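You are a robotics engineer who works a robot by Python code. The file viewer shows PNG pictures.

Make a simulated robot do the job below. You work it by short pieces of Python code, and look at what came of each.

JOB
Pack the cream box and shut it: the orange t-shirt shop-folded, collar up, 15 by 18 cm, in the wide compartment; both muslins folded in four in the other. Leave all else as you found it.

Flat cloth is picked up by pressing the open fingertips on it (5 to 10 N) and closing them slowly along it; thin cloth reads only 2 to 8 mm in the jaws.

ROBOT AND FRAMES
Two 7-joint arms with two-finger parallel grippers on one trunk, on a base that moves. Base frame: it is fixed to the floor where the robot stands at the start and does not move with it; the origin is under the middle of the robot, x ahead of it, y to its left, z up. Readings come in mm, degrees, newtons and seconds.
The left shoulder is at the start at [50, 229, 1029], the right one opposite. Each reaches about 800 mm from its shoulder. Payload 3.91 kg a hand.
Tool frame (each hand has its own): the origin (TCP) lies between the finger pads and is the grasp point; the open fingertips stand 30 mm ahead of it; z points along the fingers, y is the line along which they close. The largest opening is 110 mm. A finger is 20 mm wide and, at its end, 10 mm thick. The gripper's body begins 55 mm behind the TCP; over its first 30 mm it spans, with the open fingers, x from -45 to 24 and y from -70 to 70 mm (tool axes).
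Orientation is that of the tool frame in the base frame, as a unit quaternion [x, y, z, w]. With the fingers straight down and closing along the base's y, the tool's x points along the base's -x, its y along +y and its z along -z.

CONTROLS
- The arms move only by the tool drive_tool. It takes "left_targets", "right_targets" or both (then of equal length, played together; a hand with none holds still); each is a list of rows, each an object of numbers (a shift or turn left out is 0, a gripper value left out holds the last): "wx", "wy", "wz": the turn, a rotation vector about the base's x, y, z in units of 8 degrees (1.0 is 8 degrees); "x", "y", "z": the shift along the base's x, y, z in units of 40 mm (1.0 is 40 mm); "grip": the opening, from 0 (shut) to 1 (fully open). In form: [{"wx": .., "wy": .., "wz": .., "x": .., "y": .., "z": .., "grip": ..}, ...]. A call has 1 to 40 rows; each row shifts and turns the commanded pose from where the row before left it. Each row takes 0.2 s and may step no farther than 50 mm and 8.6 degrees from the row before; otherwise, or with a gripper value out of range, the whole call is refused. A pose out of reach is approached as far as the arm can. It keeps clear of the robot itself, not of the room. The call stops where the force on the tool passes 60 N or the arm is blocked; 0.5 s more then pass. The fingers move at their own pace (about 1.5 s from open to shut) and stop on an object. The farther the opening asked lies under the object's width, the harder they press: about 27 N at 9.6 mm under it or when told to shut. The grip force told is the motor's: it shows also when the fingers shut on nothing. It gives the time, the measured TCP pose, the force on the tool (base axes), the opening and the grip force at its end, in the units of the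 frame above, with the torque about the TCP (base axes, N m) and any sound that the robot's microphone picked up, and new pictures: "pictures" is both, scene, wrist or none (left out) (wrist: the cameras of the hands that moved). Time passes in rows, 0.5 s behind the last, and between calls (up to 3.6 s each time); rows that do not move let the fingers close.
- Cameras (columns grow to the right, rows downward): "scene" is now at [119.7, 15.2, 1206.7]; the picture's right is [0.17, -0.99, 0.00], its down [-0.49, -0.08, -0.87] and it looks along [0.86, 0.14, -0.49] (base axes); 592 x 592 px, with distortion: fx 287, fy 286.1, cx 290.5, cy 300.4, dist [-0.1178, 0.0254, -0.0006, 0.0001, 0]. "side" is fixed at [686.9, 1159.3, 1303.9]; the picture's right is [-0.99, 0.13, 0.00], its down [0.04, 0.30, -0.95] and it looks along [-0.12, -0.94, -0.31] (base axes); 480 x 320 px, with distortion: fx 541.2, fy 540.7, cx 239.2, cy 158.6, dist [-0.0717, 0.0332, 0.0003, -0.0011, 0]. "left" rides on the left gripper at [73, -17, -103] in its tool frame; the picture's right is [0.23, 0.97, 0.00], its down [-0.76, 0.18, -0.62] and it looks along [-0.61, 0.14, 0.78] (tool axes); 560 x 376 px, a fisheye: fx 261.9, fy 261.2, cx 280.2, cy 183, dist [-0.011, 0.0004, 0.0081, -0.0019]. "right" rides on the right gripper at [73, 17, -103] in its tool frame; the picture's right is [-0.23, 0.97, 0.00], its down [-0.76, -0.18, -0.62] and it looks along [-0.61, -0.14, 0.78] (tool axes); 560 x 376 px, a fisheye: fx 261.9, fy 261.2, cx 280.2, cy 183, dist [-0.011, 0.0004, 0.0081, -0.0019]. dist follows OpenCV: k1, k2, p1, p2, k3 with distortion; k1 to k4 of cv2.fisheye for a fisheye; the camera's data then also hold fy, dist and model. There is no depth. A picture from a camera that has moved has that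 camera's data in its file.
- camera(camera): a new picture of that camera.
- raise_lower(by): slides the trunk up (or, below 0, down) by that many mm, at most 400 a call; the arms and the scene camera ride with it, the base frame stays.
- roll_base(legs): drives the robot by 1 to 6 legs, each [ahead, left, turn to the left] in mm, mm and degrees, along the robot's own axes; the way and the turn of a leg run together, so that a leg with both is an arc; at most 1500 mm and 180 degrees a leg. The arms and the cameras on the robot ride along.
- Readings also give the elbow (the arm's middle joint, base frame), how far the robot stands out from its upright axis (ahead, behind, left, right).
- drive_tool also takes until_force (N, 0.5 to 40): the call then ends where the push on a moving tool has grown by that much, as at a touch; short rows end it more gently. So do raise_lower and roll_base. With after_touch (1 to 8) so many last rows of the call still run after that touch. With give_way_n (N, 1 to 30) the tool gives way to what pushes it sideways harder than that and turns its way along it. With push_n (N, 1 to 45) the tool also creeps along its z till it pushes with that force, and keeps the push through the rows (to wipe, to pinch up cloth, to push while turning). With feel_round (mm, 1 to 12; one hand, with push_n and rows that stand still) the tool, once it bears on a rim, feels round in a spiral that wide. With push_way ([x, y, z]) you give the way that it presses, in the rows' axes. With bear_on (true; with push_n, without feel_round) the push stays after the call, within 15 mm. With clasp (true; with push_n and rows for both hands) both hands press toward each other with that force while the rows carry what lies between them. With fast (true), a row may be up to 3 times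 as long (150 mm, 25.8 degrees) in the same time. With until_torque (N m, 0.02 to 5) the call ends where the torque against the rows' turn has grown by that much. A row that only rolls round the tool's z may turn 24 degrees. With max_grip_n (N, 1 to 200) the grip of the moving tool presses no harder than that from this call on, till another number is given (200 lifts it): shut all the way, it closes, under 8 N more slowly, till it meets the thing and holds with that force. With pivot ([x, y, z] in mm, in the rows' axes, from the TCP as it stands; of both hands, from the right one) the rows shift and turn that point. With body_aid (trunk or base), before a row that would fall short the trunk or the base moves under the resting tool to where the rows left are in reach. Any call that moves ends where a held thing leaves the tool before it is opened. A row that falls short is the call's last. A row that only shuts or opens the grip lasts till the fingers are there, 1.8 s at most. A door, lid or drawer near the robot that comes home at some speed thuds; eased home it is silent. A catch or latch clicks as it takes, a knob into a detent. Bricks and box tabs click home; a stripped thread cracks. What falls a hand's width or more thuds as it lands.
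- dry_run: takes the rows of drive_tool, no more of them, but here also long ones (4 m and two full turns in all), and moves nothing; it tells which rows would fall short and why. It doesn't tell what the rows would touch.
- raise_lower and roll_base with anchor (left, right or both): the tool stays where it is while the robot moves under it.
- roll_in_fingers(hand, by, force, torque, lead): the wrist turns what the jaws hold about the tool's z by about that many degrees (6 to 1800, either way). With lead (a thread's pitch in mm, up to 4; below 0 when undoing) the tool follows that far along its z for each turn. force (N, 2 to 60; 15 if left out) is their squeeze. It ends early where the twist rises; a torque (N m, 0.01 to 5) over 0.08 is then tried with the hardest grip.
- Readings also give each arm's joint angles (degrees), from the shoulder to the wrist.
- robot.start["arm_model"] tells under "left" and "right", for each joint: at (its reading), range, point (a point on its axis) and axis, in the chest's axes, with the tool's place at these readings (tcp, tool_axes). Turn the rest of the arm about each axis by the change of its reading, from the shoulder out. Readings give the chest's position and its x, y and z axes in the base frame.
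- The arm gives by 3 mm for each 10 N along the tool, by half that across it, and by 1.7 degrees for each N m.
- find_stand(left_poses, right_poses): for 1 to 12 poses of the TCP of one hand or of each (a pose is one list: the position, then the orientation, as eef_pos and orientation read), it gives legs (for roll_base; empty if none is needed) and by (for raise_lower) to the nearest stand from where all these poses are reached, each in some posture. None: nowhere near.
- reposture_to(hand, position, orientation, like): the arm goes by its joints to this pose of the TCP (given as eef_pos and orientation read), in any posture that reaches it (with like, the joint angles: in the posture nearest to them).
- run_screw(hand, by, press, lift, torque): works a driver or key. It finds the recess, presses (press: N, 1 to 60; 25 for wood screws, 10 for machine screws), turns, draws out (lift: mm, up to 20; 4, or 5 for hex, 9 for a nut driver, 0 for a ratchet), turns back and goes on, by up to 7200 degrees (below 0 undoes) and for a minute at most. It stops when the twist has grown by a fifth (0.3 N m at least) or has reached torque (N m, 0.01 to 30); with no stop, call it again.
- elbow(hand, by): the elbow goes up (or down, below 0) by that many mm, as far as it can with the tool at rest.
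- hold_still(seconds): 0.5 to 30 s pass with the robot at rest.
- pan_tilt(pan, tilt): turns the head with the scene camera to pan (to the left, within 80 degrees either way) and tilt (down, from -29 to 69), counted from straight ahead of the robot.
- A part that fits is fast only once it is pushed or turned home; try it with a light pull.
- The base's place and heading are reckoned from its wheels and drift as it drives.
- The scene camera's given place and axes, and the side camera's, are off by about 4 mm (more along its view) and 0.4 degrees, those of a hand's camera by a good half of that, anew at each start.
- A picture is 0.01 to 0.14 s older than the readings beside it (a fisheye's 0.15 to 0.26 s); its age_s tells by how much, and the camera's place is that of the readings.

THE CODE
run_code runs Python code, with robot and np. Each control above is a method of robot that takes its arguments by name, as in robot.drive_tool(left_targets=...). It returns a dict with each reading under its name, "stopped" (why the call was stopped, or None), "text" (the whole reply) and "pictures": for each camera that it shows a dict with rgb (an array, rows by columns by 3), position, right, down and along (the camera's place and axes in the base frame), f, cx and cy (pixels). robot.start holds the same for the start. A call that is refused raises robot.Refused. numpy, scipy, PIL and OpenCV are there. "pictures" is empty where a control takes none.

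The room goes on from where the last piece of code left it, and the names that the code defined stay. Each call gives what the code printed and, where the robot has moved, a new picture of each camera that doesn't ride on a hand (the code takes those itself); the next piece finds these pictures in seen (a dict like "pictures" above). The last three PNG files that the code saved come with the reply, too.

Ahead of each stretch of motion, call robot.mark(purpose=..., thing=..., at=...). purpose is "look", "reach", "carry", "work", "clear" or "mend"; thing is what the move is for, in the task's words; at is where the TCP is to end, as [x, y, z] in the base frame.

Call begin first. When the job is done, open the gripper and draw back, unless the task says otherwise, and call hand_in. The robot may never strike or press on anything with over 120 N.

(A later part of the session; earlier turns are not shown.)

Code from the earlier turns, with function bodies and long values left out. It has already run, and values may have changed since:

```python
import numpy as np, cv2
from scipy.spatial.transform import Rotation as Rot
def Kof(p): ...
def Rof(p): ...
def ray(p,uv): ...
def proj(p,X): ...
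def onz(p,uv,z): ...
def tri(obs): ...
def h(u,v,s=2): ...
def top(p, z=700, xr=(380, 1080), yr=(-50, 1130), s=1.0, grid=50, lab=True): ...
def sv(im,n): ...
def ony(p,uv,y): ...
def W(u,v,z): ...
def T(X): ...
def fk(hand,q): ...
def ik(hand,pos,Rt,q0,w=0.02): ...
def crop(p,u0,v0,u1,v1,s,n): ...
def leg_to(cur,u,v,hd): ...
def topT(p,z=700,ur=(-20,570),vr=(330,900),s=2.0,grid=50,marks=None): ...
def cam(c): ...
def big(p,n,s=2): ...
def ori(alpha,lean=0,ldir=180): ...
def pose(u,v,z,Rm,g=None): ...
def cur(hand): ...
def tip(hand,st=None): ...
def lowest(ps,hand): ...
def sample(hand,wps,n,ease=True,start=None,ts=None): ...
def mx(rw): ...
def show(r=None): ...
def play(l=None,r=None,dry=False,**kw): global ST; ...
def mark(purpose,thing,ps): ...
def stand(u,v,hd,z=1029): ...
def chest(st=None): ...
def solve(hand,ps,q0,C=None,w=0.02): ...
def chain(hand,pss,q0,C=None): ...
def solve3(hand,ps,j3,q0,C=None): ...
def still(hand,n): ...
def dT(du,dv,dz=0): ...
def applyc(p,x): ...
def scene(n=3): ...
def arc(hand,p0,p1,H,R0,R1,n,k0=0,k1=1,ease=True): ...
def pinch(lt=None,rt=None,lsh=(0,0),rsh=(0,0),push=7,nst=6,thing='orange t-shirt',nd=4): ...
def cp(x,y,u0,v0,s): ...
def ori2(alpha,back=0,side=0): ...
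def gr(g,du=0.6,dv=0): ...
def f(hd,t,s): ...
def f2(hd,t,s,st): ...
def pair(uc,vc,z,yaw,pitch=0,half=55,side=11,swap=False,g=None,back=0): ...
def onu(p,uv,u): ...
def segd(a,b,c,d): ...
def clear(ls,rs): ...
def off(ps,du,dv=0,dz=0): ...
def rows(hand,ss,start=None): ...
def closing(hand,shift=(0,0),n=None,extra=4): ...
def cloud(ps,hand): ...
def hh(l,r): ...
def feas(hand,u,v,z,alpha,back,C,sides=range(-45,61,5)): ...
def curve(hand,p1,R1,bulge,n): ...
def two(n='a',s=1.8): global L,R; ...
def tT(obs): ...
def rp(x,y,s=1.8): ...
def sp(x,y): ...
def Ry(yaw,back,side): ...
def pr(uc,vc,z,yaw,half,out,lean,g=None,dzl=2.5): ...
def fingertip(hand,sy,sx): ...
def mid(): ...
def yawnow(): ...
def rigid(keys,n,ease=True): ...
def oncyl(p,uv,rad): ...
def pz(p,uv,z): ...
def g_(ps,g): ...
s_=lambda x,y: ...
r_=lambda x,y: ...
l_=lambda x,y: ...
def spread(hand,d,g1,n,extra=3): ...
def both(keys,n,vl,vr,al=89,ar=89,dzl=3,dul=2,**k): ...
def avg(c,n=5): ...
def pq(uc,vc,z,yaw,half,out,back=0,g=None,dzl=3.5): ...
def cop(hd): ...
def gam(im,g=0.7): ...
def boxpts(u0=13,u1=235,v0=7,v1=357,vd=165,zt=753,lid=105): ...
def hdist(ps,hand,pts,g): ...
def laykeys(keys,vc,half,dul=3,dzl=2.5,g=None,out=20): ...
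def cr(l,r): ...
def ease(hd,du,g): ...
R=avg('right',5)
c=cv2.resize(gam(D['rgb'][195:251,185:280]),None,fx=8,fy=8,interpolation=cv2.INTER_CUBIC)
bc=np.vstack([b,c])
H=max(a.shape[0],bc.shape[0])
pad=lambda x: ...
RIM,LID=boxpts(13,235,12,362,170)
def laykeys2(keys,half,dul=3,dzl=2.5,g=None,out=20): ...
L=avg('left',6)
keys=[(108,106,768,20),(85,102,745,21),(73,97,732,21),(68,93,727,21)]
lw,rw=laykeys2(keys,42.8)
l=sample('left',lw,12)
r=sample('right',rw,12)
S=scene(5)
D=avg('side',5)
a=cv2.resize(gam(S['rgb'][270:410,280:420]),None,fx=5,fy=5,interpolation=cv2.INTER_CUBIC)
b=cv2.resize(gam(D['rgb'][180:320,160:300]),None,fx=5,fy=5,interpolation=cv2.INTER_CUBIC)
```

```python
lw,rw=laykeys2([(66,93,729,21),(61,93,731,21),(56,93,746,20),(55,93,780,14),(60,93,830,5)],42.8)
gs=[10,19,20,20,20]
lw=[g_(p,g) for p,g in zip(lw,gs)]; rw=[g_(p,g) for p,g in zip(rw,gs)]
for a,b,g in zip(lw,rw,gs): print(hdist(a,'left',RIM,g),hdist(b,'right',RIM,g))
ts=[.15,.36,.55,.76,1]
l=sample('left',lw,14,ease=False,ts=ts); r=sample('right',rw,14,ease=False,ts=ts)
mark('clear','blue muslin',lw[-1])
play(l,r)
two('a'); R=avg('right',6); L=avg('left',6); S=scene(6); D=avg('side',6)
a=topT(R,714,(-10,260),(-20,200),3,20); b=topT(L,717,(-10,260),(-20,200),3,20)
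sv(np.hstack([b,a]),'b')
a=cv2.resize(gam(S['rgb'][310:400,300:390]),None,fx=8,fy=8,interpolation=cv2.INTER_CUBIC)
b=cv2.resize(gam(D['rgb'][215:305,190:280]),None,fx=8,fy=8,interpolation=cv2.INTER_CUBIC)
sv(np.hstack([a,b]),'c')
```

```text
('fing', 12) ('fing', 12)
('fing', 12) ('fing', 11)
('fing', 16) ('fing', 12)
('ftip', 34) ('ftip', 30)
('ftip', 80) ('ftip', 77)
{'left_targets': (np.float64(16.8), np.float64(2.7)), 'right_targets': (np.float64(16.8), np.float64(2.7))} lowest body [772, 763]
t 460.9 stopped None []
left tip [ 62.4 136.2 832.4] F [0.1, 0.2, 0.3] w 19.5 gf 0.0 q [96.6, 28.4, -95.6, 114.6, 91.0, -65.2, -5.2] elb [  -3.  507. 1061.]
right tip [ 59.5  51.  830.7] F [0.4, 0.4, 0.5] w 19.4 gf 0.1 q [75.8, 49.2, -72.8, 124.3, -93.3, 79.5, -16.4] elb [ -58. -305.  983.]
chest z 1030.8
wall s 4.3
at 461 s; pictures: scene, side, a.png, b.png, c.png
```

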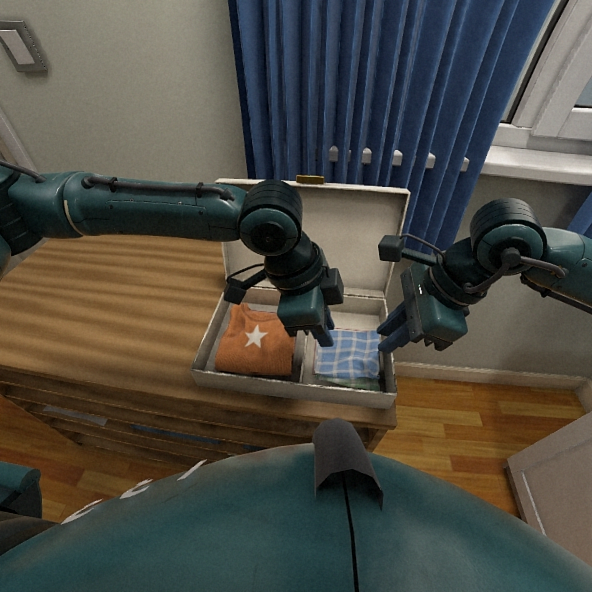

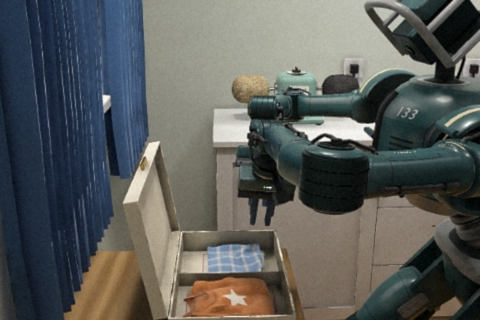

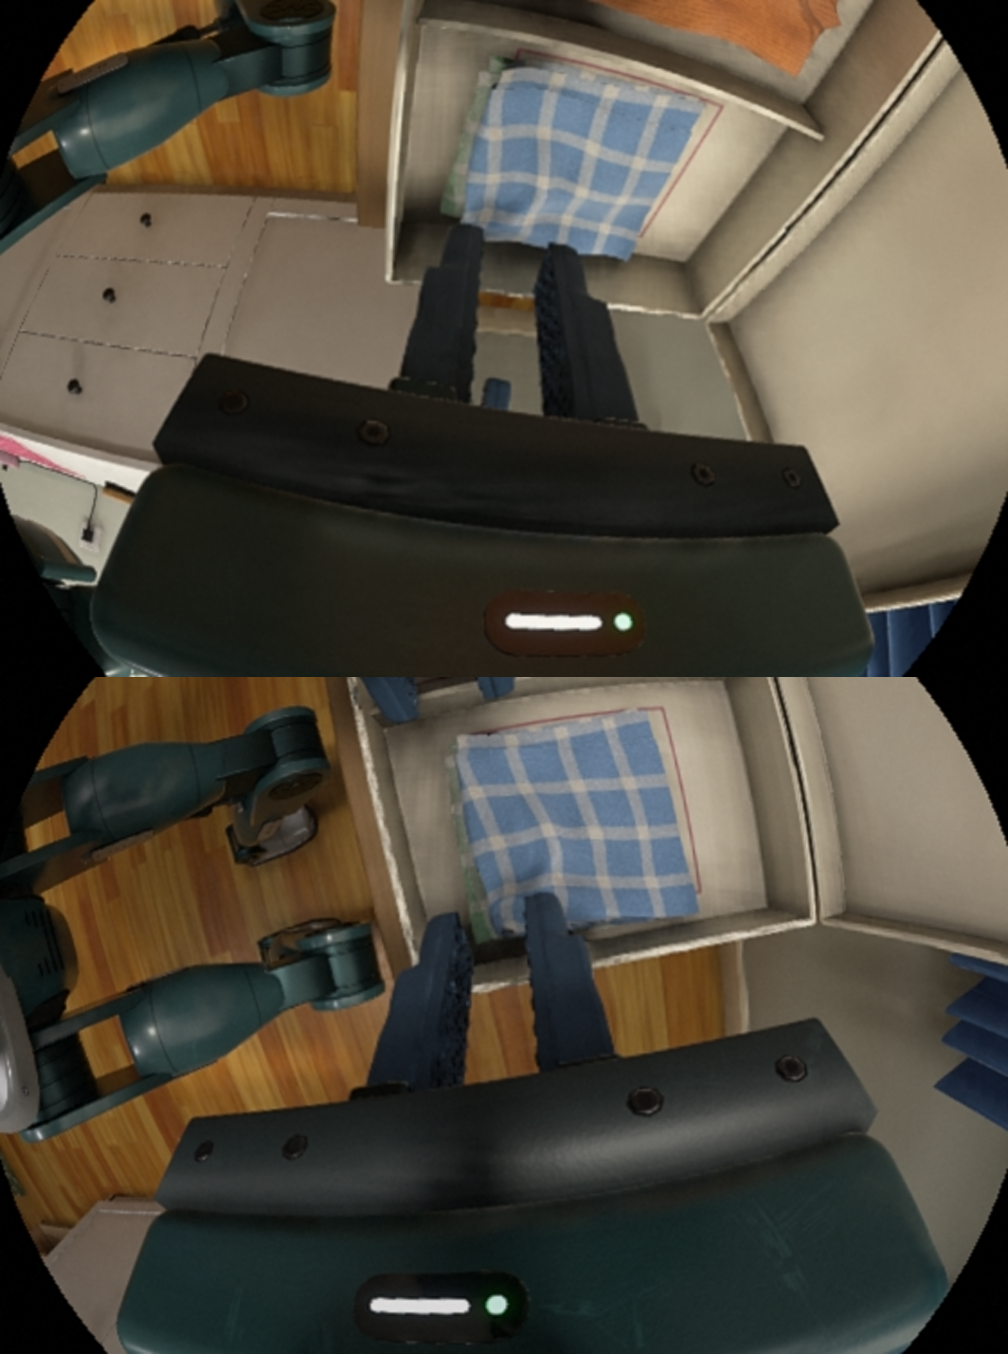

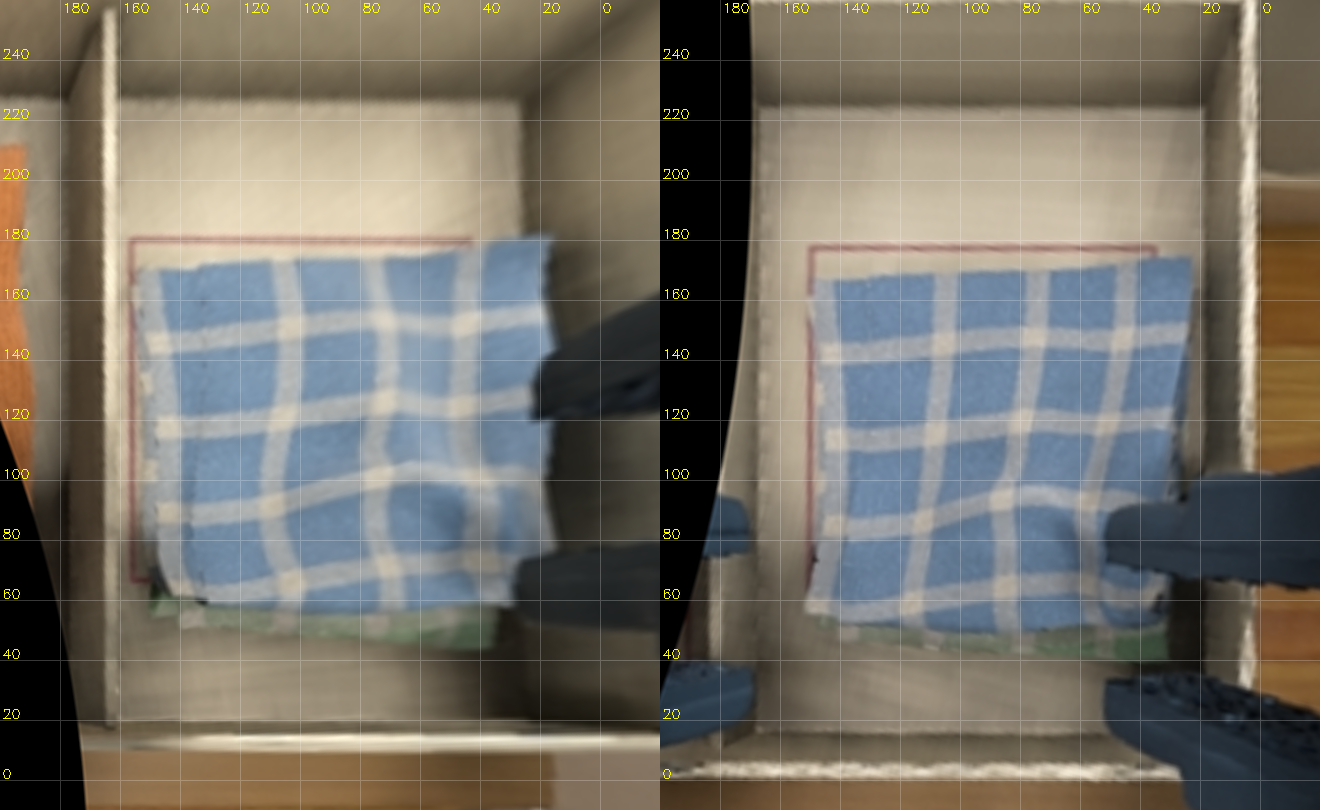

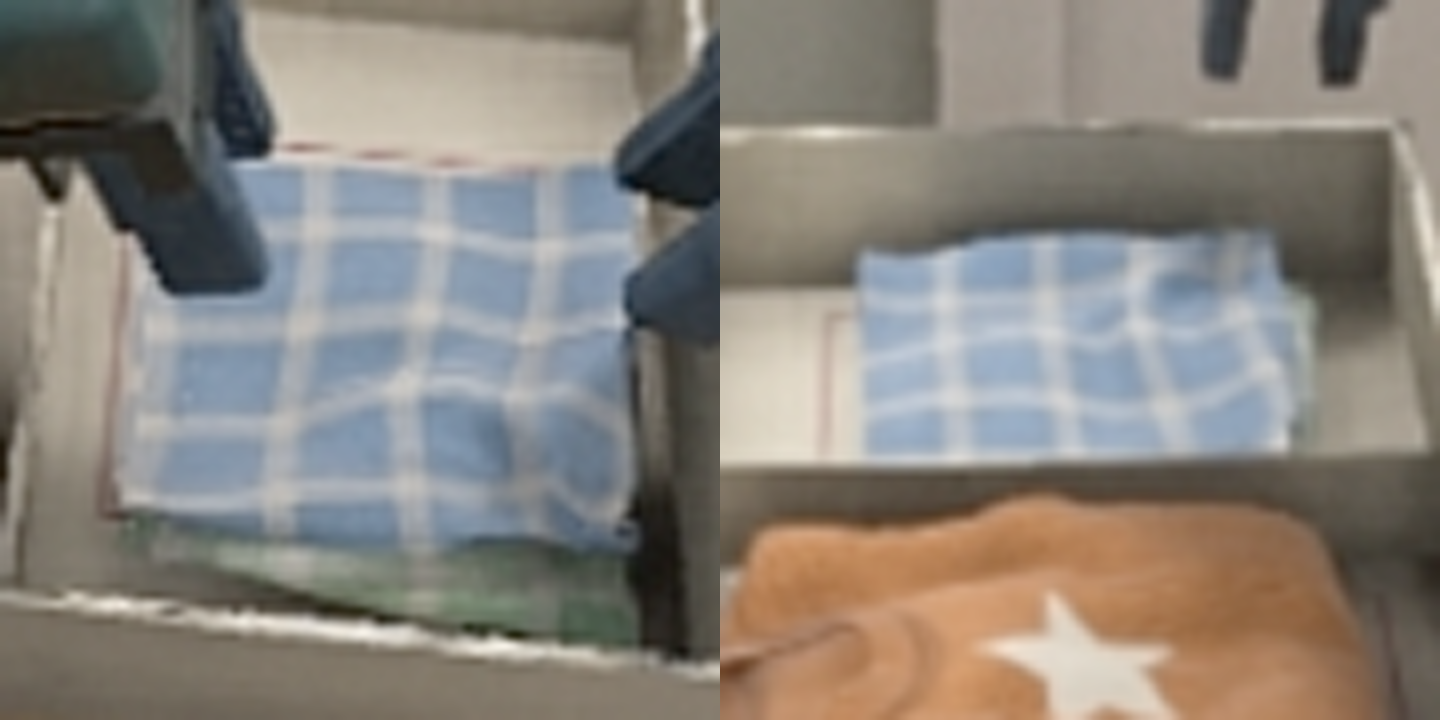

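```python
def cr(l,r): 
    pl=W(260-l[1]/3,200-l[0]/3,717); pr=W(260-r[1]/3,200-(r[0]-660)/3,714)
    return tT([(L,proj(L,pl[None])[0]),(R,proj(R,pr[None])[0])])
for l,r in [((131,240),(811,247)),((292,328),(945,347)),((385,321),(1035,339)),((466,322),(1123,337)),((283,416),(937,434)),((385,405),(1023,421)),((462,409),(1108,422)),((272,504),(923,521)),((378,477),(1003,498)),((478,477),(1090,499)),((290,581),(912,600)),((388,571),(1005,589)),((553,236),(1190,257))]: cr(l,r)
sv(cv2.resize(gam(L['rgb'][15:155,235:410],0.8),None,fx=7,fy=7,interpolation=cv2.INTER_CUBIC),'a')
sv(cv2.resize(gam(R['rgb'][5:160,235:410],0.8),None,fx=7,fy=7,interpolation=cv2.INTER_CUBIC),'b')
sv(topT(S,735,(-20,280),(-10,390),3),'c')
```

```text
[182.8 152.3 708.4] [[-2.4, -0.7], [2.0, -1.0]]
[145.4 105.1 720.7] [[-2.9, -0.6], [2.7, -1.2]]
[147.3  75.6 721.8] [[-2.5, -0.5], [2.5, -1.1]]
[148.7  46.7 719.1] [[-2.1, -0.4], [2.3, -1.0]]
[117.1 107.7 720.3] [[-2.9, -0.4], [2.6, -1.2]]
[119.2  79.2 726.2] [[-1.9, -0.3], [1.9, -0.8]]
[119.2  51.8 723.2] [[-1.6, -0.2], [1.7, -0.7]]
[ 88.2 111.8 721.3] [[-2.7, -0.2], [2.4, -1.1]]
[ 94.4  85.4 731.1] [[-2.4, -0.2], [2.3, -1.0]]
[ 93.4  58.4 735.4] [[-2.0, -0.2], [2.1, -0.9]]
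[ 62.3 113.4 732.2] [[-2.2, -0.1], [2.0, -0.8]]
[ 65.4  84.4 733.8] [[-1.8, -0.1], [1.7, -0.7]]
[172.   26.2 726.3] [[-2.1, -0.5], [2.3, -0.9]]
at 461 s; pictures: a.png, b.png, c.png
```

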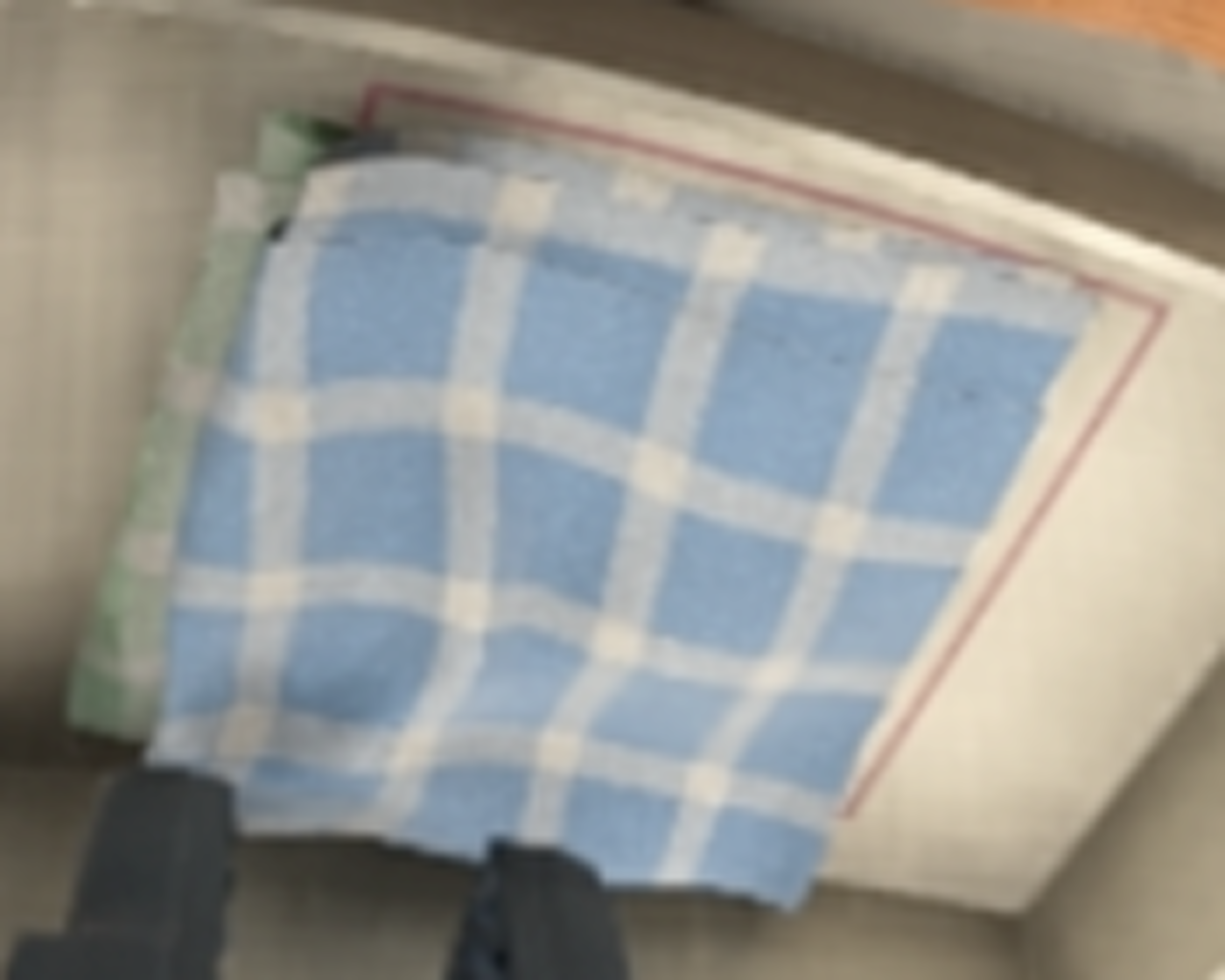

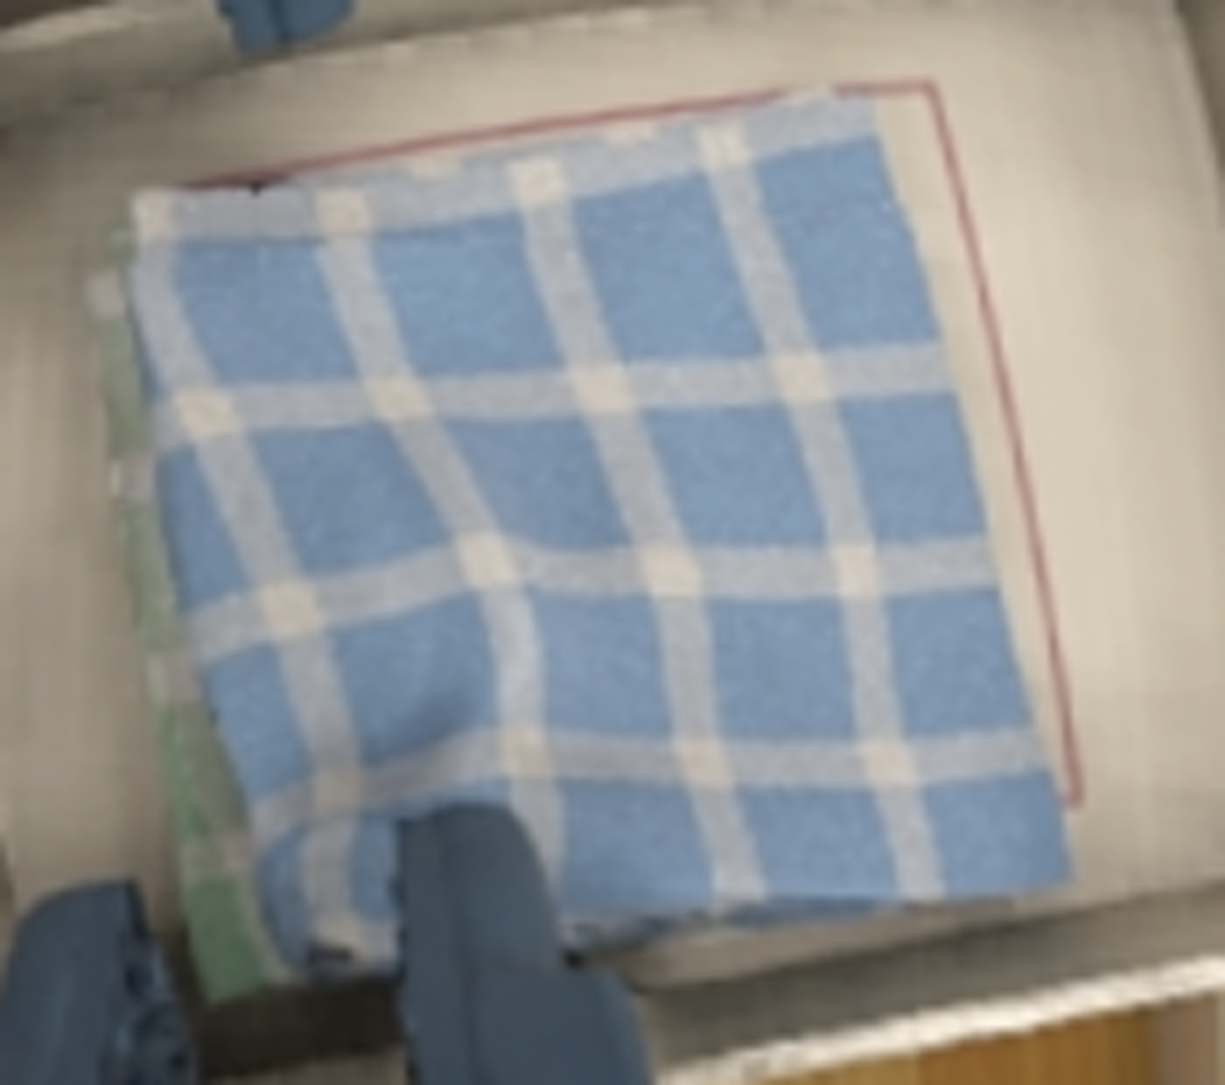

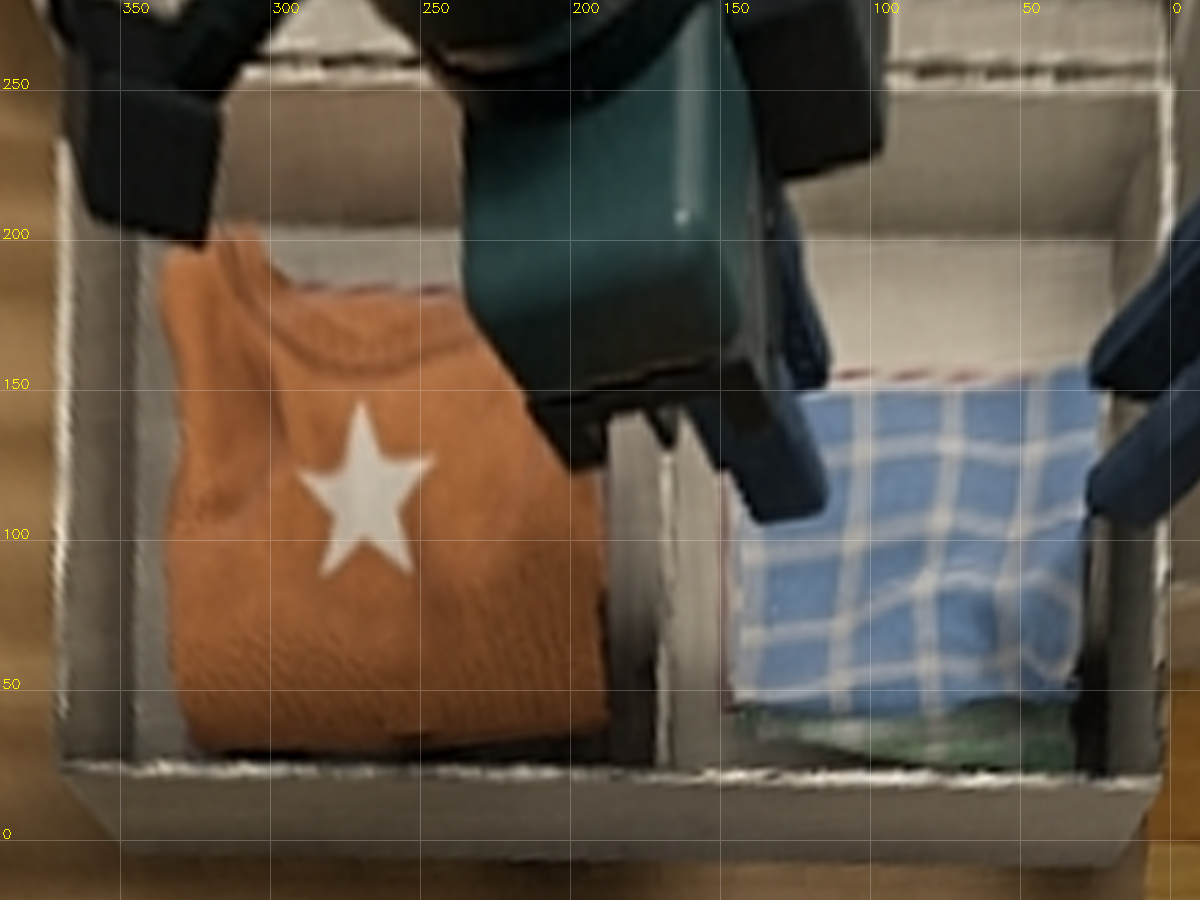

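```python
S=scene(8); D=avg('side',8)
a=cv2.resize(gam(S['rgb'][165:215,205:255],0.9),None,fx=10,fy=10,interpolation=cv2.INTER_CUBIC)
b=cv2.resize(gam(S['rgb'][165:215,375:425],0.9),None,fx=10,fy=10,interpolation=cv2.INTER_CUBIC)
c=cv2.resize(gam(S['rgb'][355:405,180:230],0.9),None,fx=10,fy=10,interpolation=cv2.INTER_CUBIC)
d=cv2.resize(gam(S['rgb'][365:415,365:415],0.9),None,fx=10,fy=10,interpolation=cv2.INTER_CUBIC)
sv(np.vstack([np.hstack([a,b]),np.hstack([c,d])]),'a')
sv(cv2.resize(gam(D['rgb'][130:320,110:310],0.9),None,fx=6,fy=6,interpolation=cv2.INTER_CUBIC),'b')
sv(cv2.resize(gam(S['rgb'][365:420,260:340],0.8),None,fx=10,fy=10,interpolation=cv2.INTER_CUBIC),'c')
print([(j['range']) for j in robot.start['arm_model']['left']['joints']] if 'joints' in robot.start['arm_model']['left'] else robot.start['arm_model']['left'])
```

```text
{'at': [-25.7, 128.63, 30.06, 93.8, 124.0, -86.62, 21.22], 'range': [[-66.0, 170.0], [-23.0, 147.0], [-147.0, 147.0], [2.0, 144.0], [-164.0, 164.0], [-115.0, 115.0], [-172.0, 172.0]], 'point': [[50.0, 164.6, 0.0], [50.0, 229.0, 0.0], [75.2, 301.7, 52.3], [152.9, 464.9, 173.9], [248.8, 445.2, 179.4], [438.4, 370.9, 167.2], [438.4, 371.1, 112.2]], 'axis': [[0.0, -1.0, 0.0], [0.9011, 0.0, -0.4337], [-0.2707, -0.7812, -0.5625], [0.1582, 0.5403, -0.8265], [-0.9295, 0.3638, 0.0599], [-0.3646, -0.9312, -0.0019], [0.0001, -0.0021, 1.0]], 'slides': [False, False, False, False, False, False, False], 'tcp': [438.4, 371.3, -22.8], 'tool_axes': [[-1.0, 0.0027, 0.0001], [0.0027, 1.0, 0.0021], [-0.0001, 0.0021, -1.0]]}
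at 461 s; pictures: a.png, b.png, c.png
```

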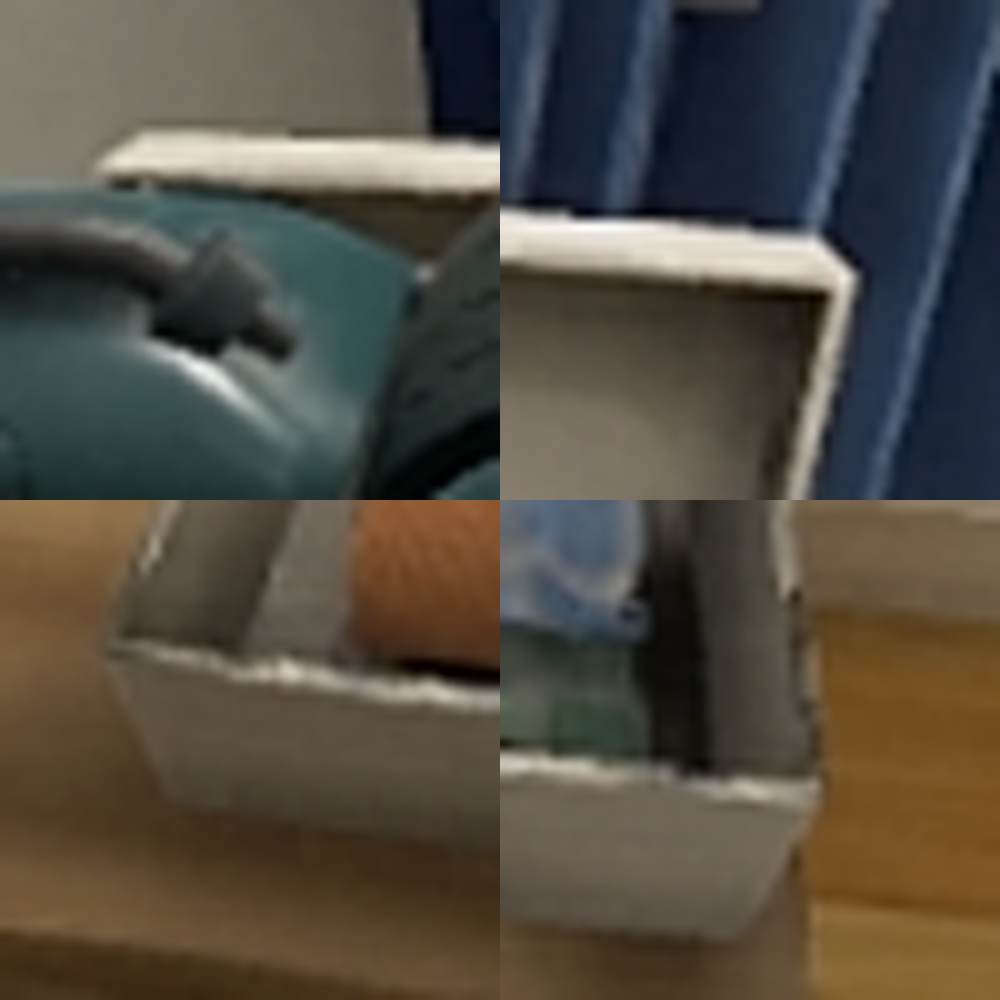

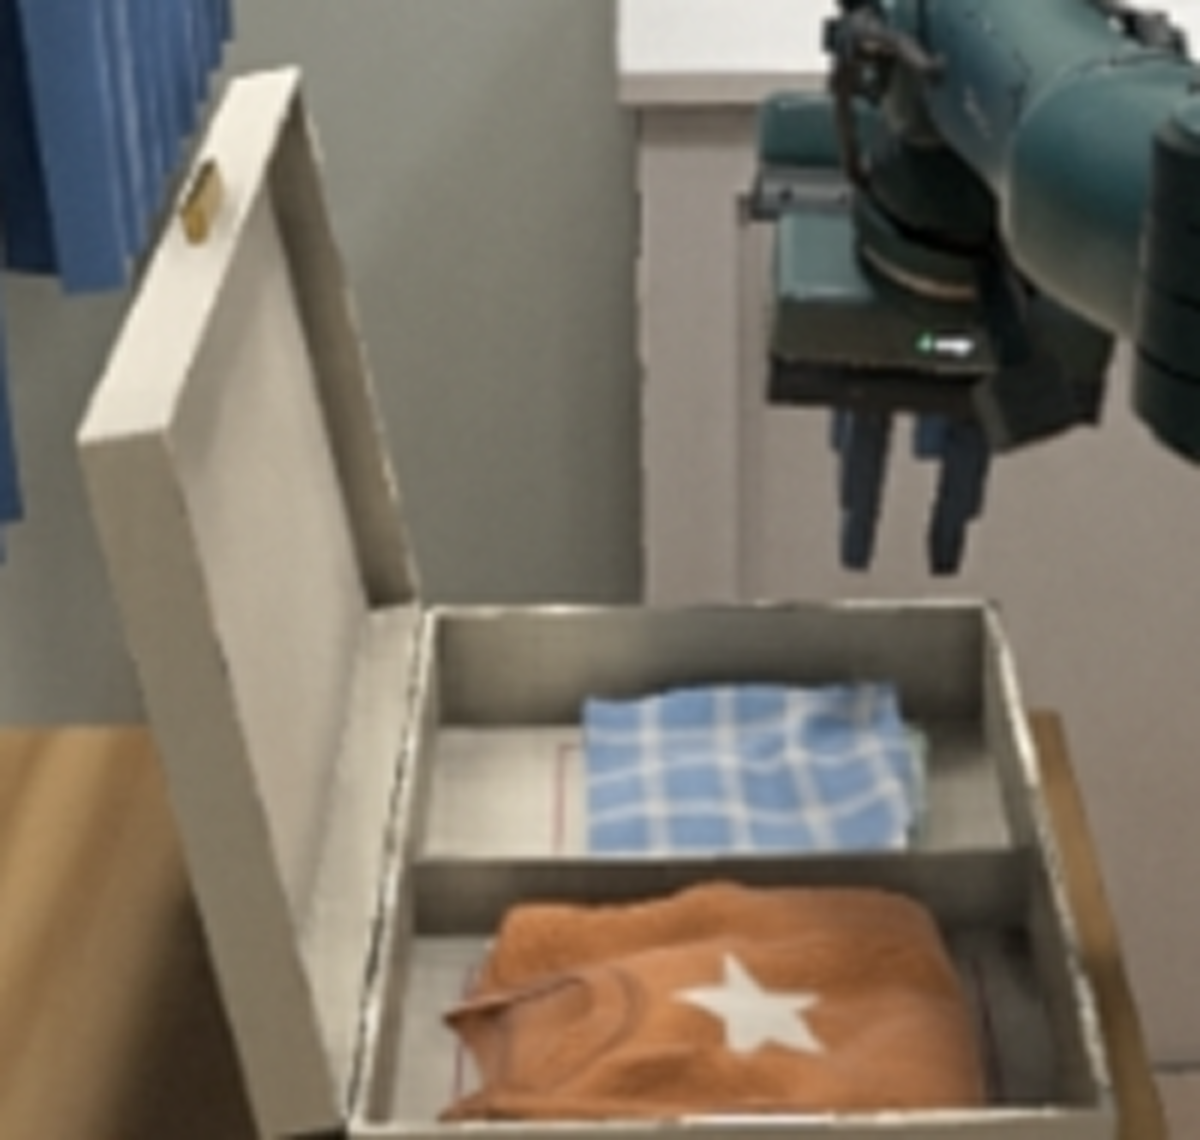

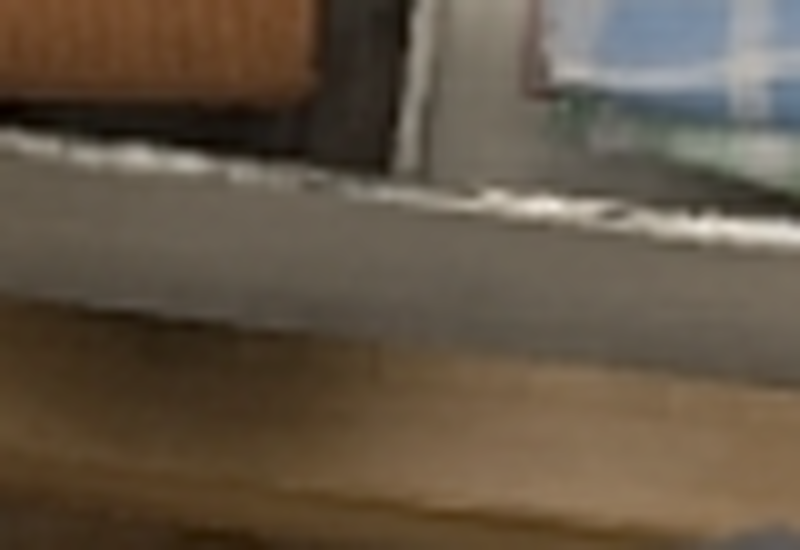

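```python
from scipy.optimize import least_squares
def bm(x,name):
    u0,v0,yaw,Wd,Dp,zt,ang,dl=x[:8]; a=np.radians(ang); d=np.array([-np.cos(a),0,np.sin(a)]); n=np.array([np.sin(a),0,np.cos(a)])
    side=Wd if name[-1]=='L' else 0; k=name[:-1]
    p={'nr':np.array([0,side,zt]),'nb':np.array([0,side,699.]),'fr':np.array([Dp,side,zt]),'lr':np.array([Dp,side,zt])+x[8]*d,'lo':np.array([Dp,side,zt])+x[8]*d+dl*n}[k]
    q=Rot.from_euler('z',yaw,degrees=True).apply(p)+[u0,v0,0]; return W(*q)
obs={'S':[('lrL',cp(95,170,205,165,10)),('loL',cp(140,133,205,165,10)),('lrR',cp(358,278,375,165,10)),('loR',cp(320,237,375,165,10)),('nrL',cp(102,152,180,355,10)),('nbL',cp(172,303,180,355,10)),('nrR',cp(322,300,365,365,10)),('nbR',cp(238,440,365,365,10))],
'D':[(n,cp(a,b,110,130,6)) for n,a,b in [('lrL',167,428),('loL',78,442),('lrR',300,66),('loR',231,78),('frR',427,604),('nrR',994,601),('nrL',1114,1120),('frL',348,1130)]],
'L':[('nrR',h(386,281,1.8)),('frR',h(706,322,1.8))],'R':[('frR',rp(818,925))]}
CAM={'S':S,'D':D,'L':L,'R':R}
def res(x):
    o=[]
    for c,ob in obs.items():
        for n,uv in ob:
            X=bm(x,n)
            if c=='S': X=X+x[9:12]
            if c=='D': X=X+x[12:15]
            if c=='L': X=X+dT(4,-3,3)
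            o+=list(proj(CAM[c],X[None])[0]-uv)
    return np.r_[o,x[9:12]/6,x[12:15]/25,(x[5]-752)/2]
x0=np.r_[11.5,12,0,355,224,752,105,27,224,np.zeros(6)]
sol=least_squares(res,x0); BX=sol.x; print(BX.round(1)); print(sol.fun.round(1))
for n in['lrL','loL','lrR','loR','nrL','nrR','frL','frR']: print(n,T(bm(BX,n)).round(1))
```

```text
[ 1.180e+01  1.210e+01 -3.000e-01  3.550e+02  2.273e+02  7.526e+02
  9.980e+01  2.580e+01  2.275e+02 -2.100e+00 -5.000e+00 -6.000e-01
  9.100e+00 -1.870e+01 -6.600e+00]
[-0.6 -0.1 -0.4  0.7 -1.1 -0.6 -0.4  0.  -0.   0.8  0.5  0.6  0.7 -0.6
  0.9 -0.7 -0.6 -0.5 -1.2 -0.2  1.1  0.3  1.4  0.3  0.5  0.9  1.2  0.3
 -0.4 -0.6 -0.9 -0.1  0.3 -0.  -2.2 -0.7  1.5 -0.5 -0.4 -0.8 -0.1  0.4
 -0.7 -0.3  0.3]
lrL [280.  365.5 976.8]
loL [305.4 365.4 972.4]
lrR [277.9  10.6 976.8]
loR [303.3  10.4 972.4]
nrL [ 13.8 367.1 752.6]
nrR [ 11.8  12.1 752.6]
frL [241.1 365.7 752.6]
frR [239.   10.8 752.6]
at 461 s; pictures: none, as the robot has not moved
```

```python
HU,HZ,RR,DN=237.5,753,195,13
def lidpose(th,stand=0,back=25,out=45,g=0):
    a=np.radians(th); u=HU-RR*np.cos(a)+DN*np.sin(a); z=HZ+RR*np.sin(a)+DN*np.cos(a)
    Rl=ori2(90,back,out); Rr=ori2(90,back,-out)
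    cl=W(u+4,363+stand,z+3); cr_=W(u,11.3-stand,z)
    return (cl-Rl.apply([-10,0,30]),Rl,g),(cr_-Rr.apply([10,0,30]),Rr,g)
RIM,LID=boxpts(13,236,12,365,170,753,100)
a,b=lidpose(100,18)
print(T(a[0]+30*a[1].apply([0,0,1])).round(),T(b[0]+30*b[1].apply([0,0,1])).round(), T(a[0]+a[1].apply([-10,0,30])).round(),T(a[0]+a[1].apply([10,0,30])).round(),T(b[0]+b[1].apply([10,0,30])).round())
lw=[pose(110,290,880,ori2(90,14,33),10),pose(205,385,925,ori2(90,22,43),0),a]
rw=[pose(110,15,875,ori2(90,14,-33),10),pose(205,-16,922,ori2(90,22,-43),0),b]
l=sample('left',lw,15); r=sample('right',rw,15)
print([hdist(p,'left',LID,10) for p in l]); print([hdist(p,'right',LID,10) for p in r])
arc=[lidpose(t) for t in (100,80,60,40,20,0)]
clear(lw+[p[0] for p in arc],rw+[p[1] for p in arc])
play(l+[p[0] for p in arc],r+[p[1] for p in arc],dry=True); print(mx(rows('left',l)),mx(rows('right',r)))
print(hdist(arc[-1][0],'left',RIM,0),hdist(arc[-1][1],'right',RIM,0))
```

```text
[291. 388. 939.] [287. -14. 936.] [288. 381. 946.] [294. 395. 933.] [284.  -7. 943.]
[('body', 154), ('body', 154), ('body', 152), ('body', 148), ('body', 140), ('body', 122), ('body', 103), ('body', 92), ('ftip', 84), ('ftip', 62), ('ftip', 40), ('ftip', 22), ('ftip', 16), ('ftip', 16), ('ftip', 17)]
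[('body', 137), ('body', 135), ('body', 131), ('body', 127), ('body', 121), ('body', 112), ('body', 101), ('ftip', 83), ('ftip', 64), ('ftip', 45), ('ftip', 29), ('ftip', 21), ('ftip', 20), ('ftip', 19), ('ftip', 19)]
[ 93.  63. -88. 118. 104. -59. -43.] 0 [ 73.  60. -65. 120. -85.  68. -36.] 0 fore-L/hand-R 461.0 hand-L/fore-R 459.0 fore/fore 515.0 up 458.0 458.0
[ 87.  64. -79.  90. 122. -65. -78.] 0 [ 72.  56. -58.  99. -75.  66. -61.] 0 fore-L/hand-R 626.0 hand-L/fore-R 625.0 fore/fore 701.0 up 458.0 458.0
[ 88.  49. -77.  65. 125. -70. -90.] 0 [ 76.  44. -58.  76. -74.  69. -73.] 0 fore-L/hand-R 634.0 hand-L/fore-R 634.0 fore/fore 713.0 up 458.0 458.0
[ 89.  48. -77.  67. 124. -68. -88.] 0 [ 76.  43. -59.  77. -76.  68. -71.] 0 fore-L/hand-R 598.0 hand-L/fore-R 598.0 fore/fore 677.0 up 458.0 458.0
[ 88.  61. -77.  88. 123. -63. -80.] 0 [ 73.  53. -58.  97. -76.  65. -61.] 0 fore-L/hand-R 598.0 hand-L/fore-R 598.0 fore/fore 677.0 up 458.0 458.0
[ 86.  72. -78. 104. 123. -58. -77.] 0 [ 68.  63. -58. 113. -77.  58. -55.] 0 fore-L/hand-R 598.0 hand-L/fore-R 598.0 fore/fore 677.0 up 458.0 458.0
[ 81.  82. -81. 117. 122. -50. -79.] 0 [ 62.  72. -60. 126. -80.  49. -53.] 0 fore-L/hand-R 598.0 hand-L/fore-R 598.0 fore/fore 677.0 up 458.0 458.0
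[ 75.  87. -87. 123. 120. -41. -85.] 0 [ 54.  77. -65. 132. -87.  39. -54.] 0 fore-L/hand-R 598.0 hand-L/fore-R 598.0 fore/fore 677.0 up 458.0 458.0
[ 67.  86. -93. 122. 121. -32. -95.] 0 [ 45.  77. -71. 130. -96.  29. -57.] 0 fore-L/hand-R 598.0 hand-L/fore-R 598.0 fore/fore 677.0 up 458.0 458.0
{'left_targets': (np.float64(67.9), np.float64(3.8)), 'right_targets': (np.float64(67.9), np.float64(4.2))} lowest body [761, 756]
every row is in reach
(np.float64(45.7), np.float64(3.8)) (np.float64(29.9), np.float64(4.2))
('ftip', 7) ('ftip', 7)
at 461 s; pictures: scene, side
```

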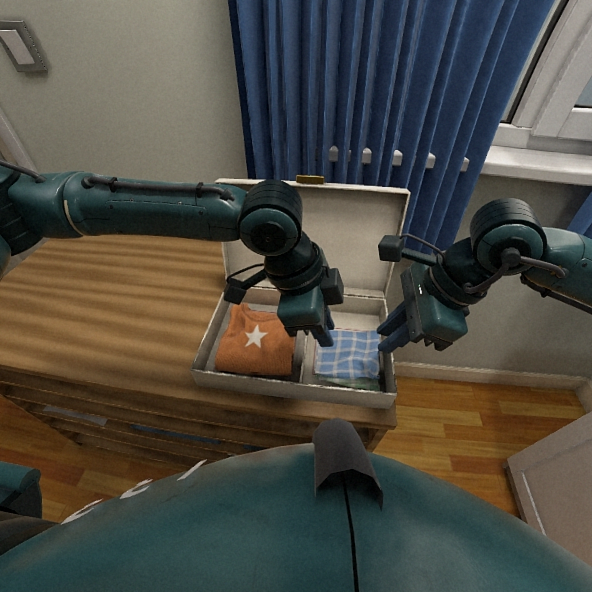

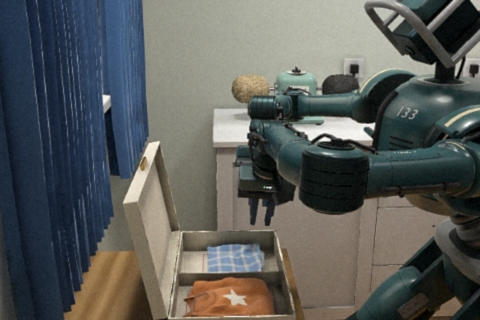

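```python
l=sample('left',lw,17); r=sample('right',rw,17)
mark('reach','lid of the cream box',l[-1])
play(l,r)
two('a'); S=scene(6); D=avg('side',6)
sv(topT(S,735,(-20,280),(-10,390),3),'c')
sv(cv2.resize(gam(D['rgb'][110:320,90:310],0.9),None,fx=5,fy=5,interpolation=cv2.INTER_CUBIC),'b')
```

```text
{'left_targets': (np.float64(40.9), np.float64(3.4)), 'right_targets': (np.float64(26.5), np.float64(4.0))} lowest body [899, 890]
t 464.7 stopped None []
left tip [291.5 387.5 939.5] F [1.0, -0.4, 0.4] w 0.0 gf 19.4 q [90.2, 48.9, -80.1, 64.1, 127.1, -69.3, -91.4] elb [ -66.  597. 1034.]
right tip [287.  -14.1 935.3] F [1.6, 0.5, 1.3] w 0.0 gf 20.7 q [76.9, 44.5, -59.3, 76.4, -73.3, 68.6, -73.4] elb [ -41. -287.  987.]
chest z 1029.7
wall s 1.2
at 465 s; pictures: scene, side, a.png, c.png, b.png
```

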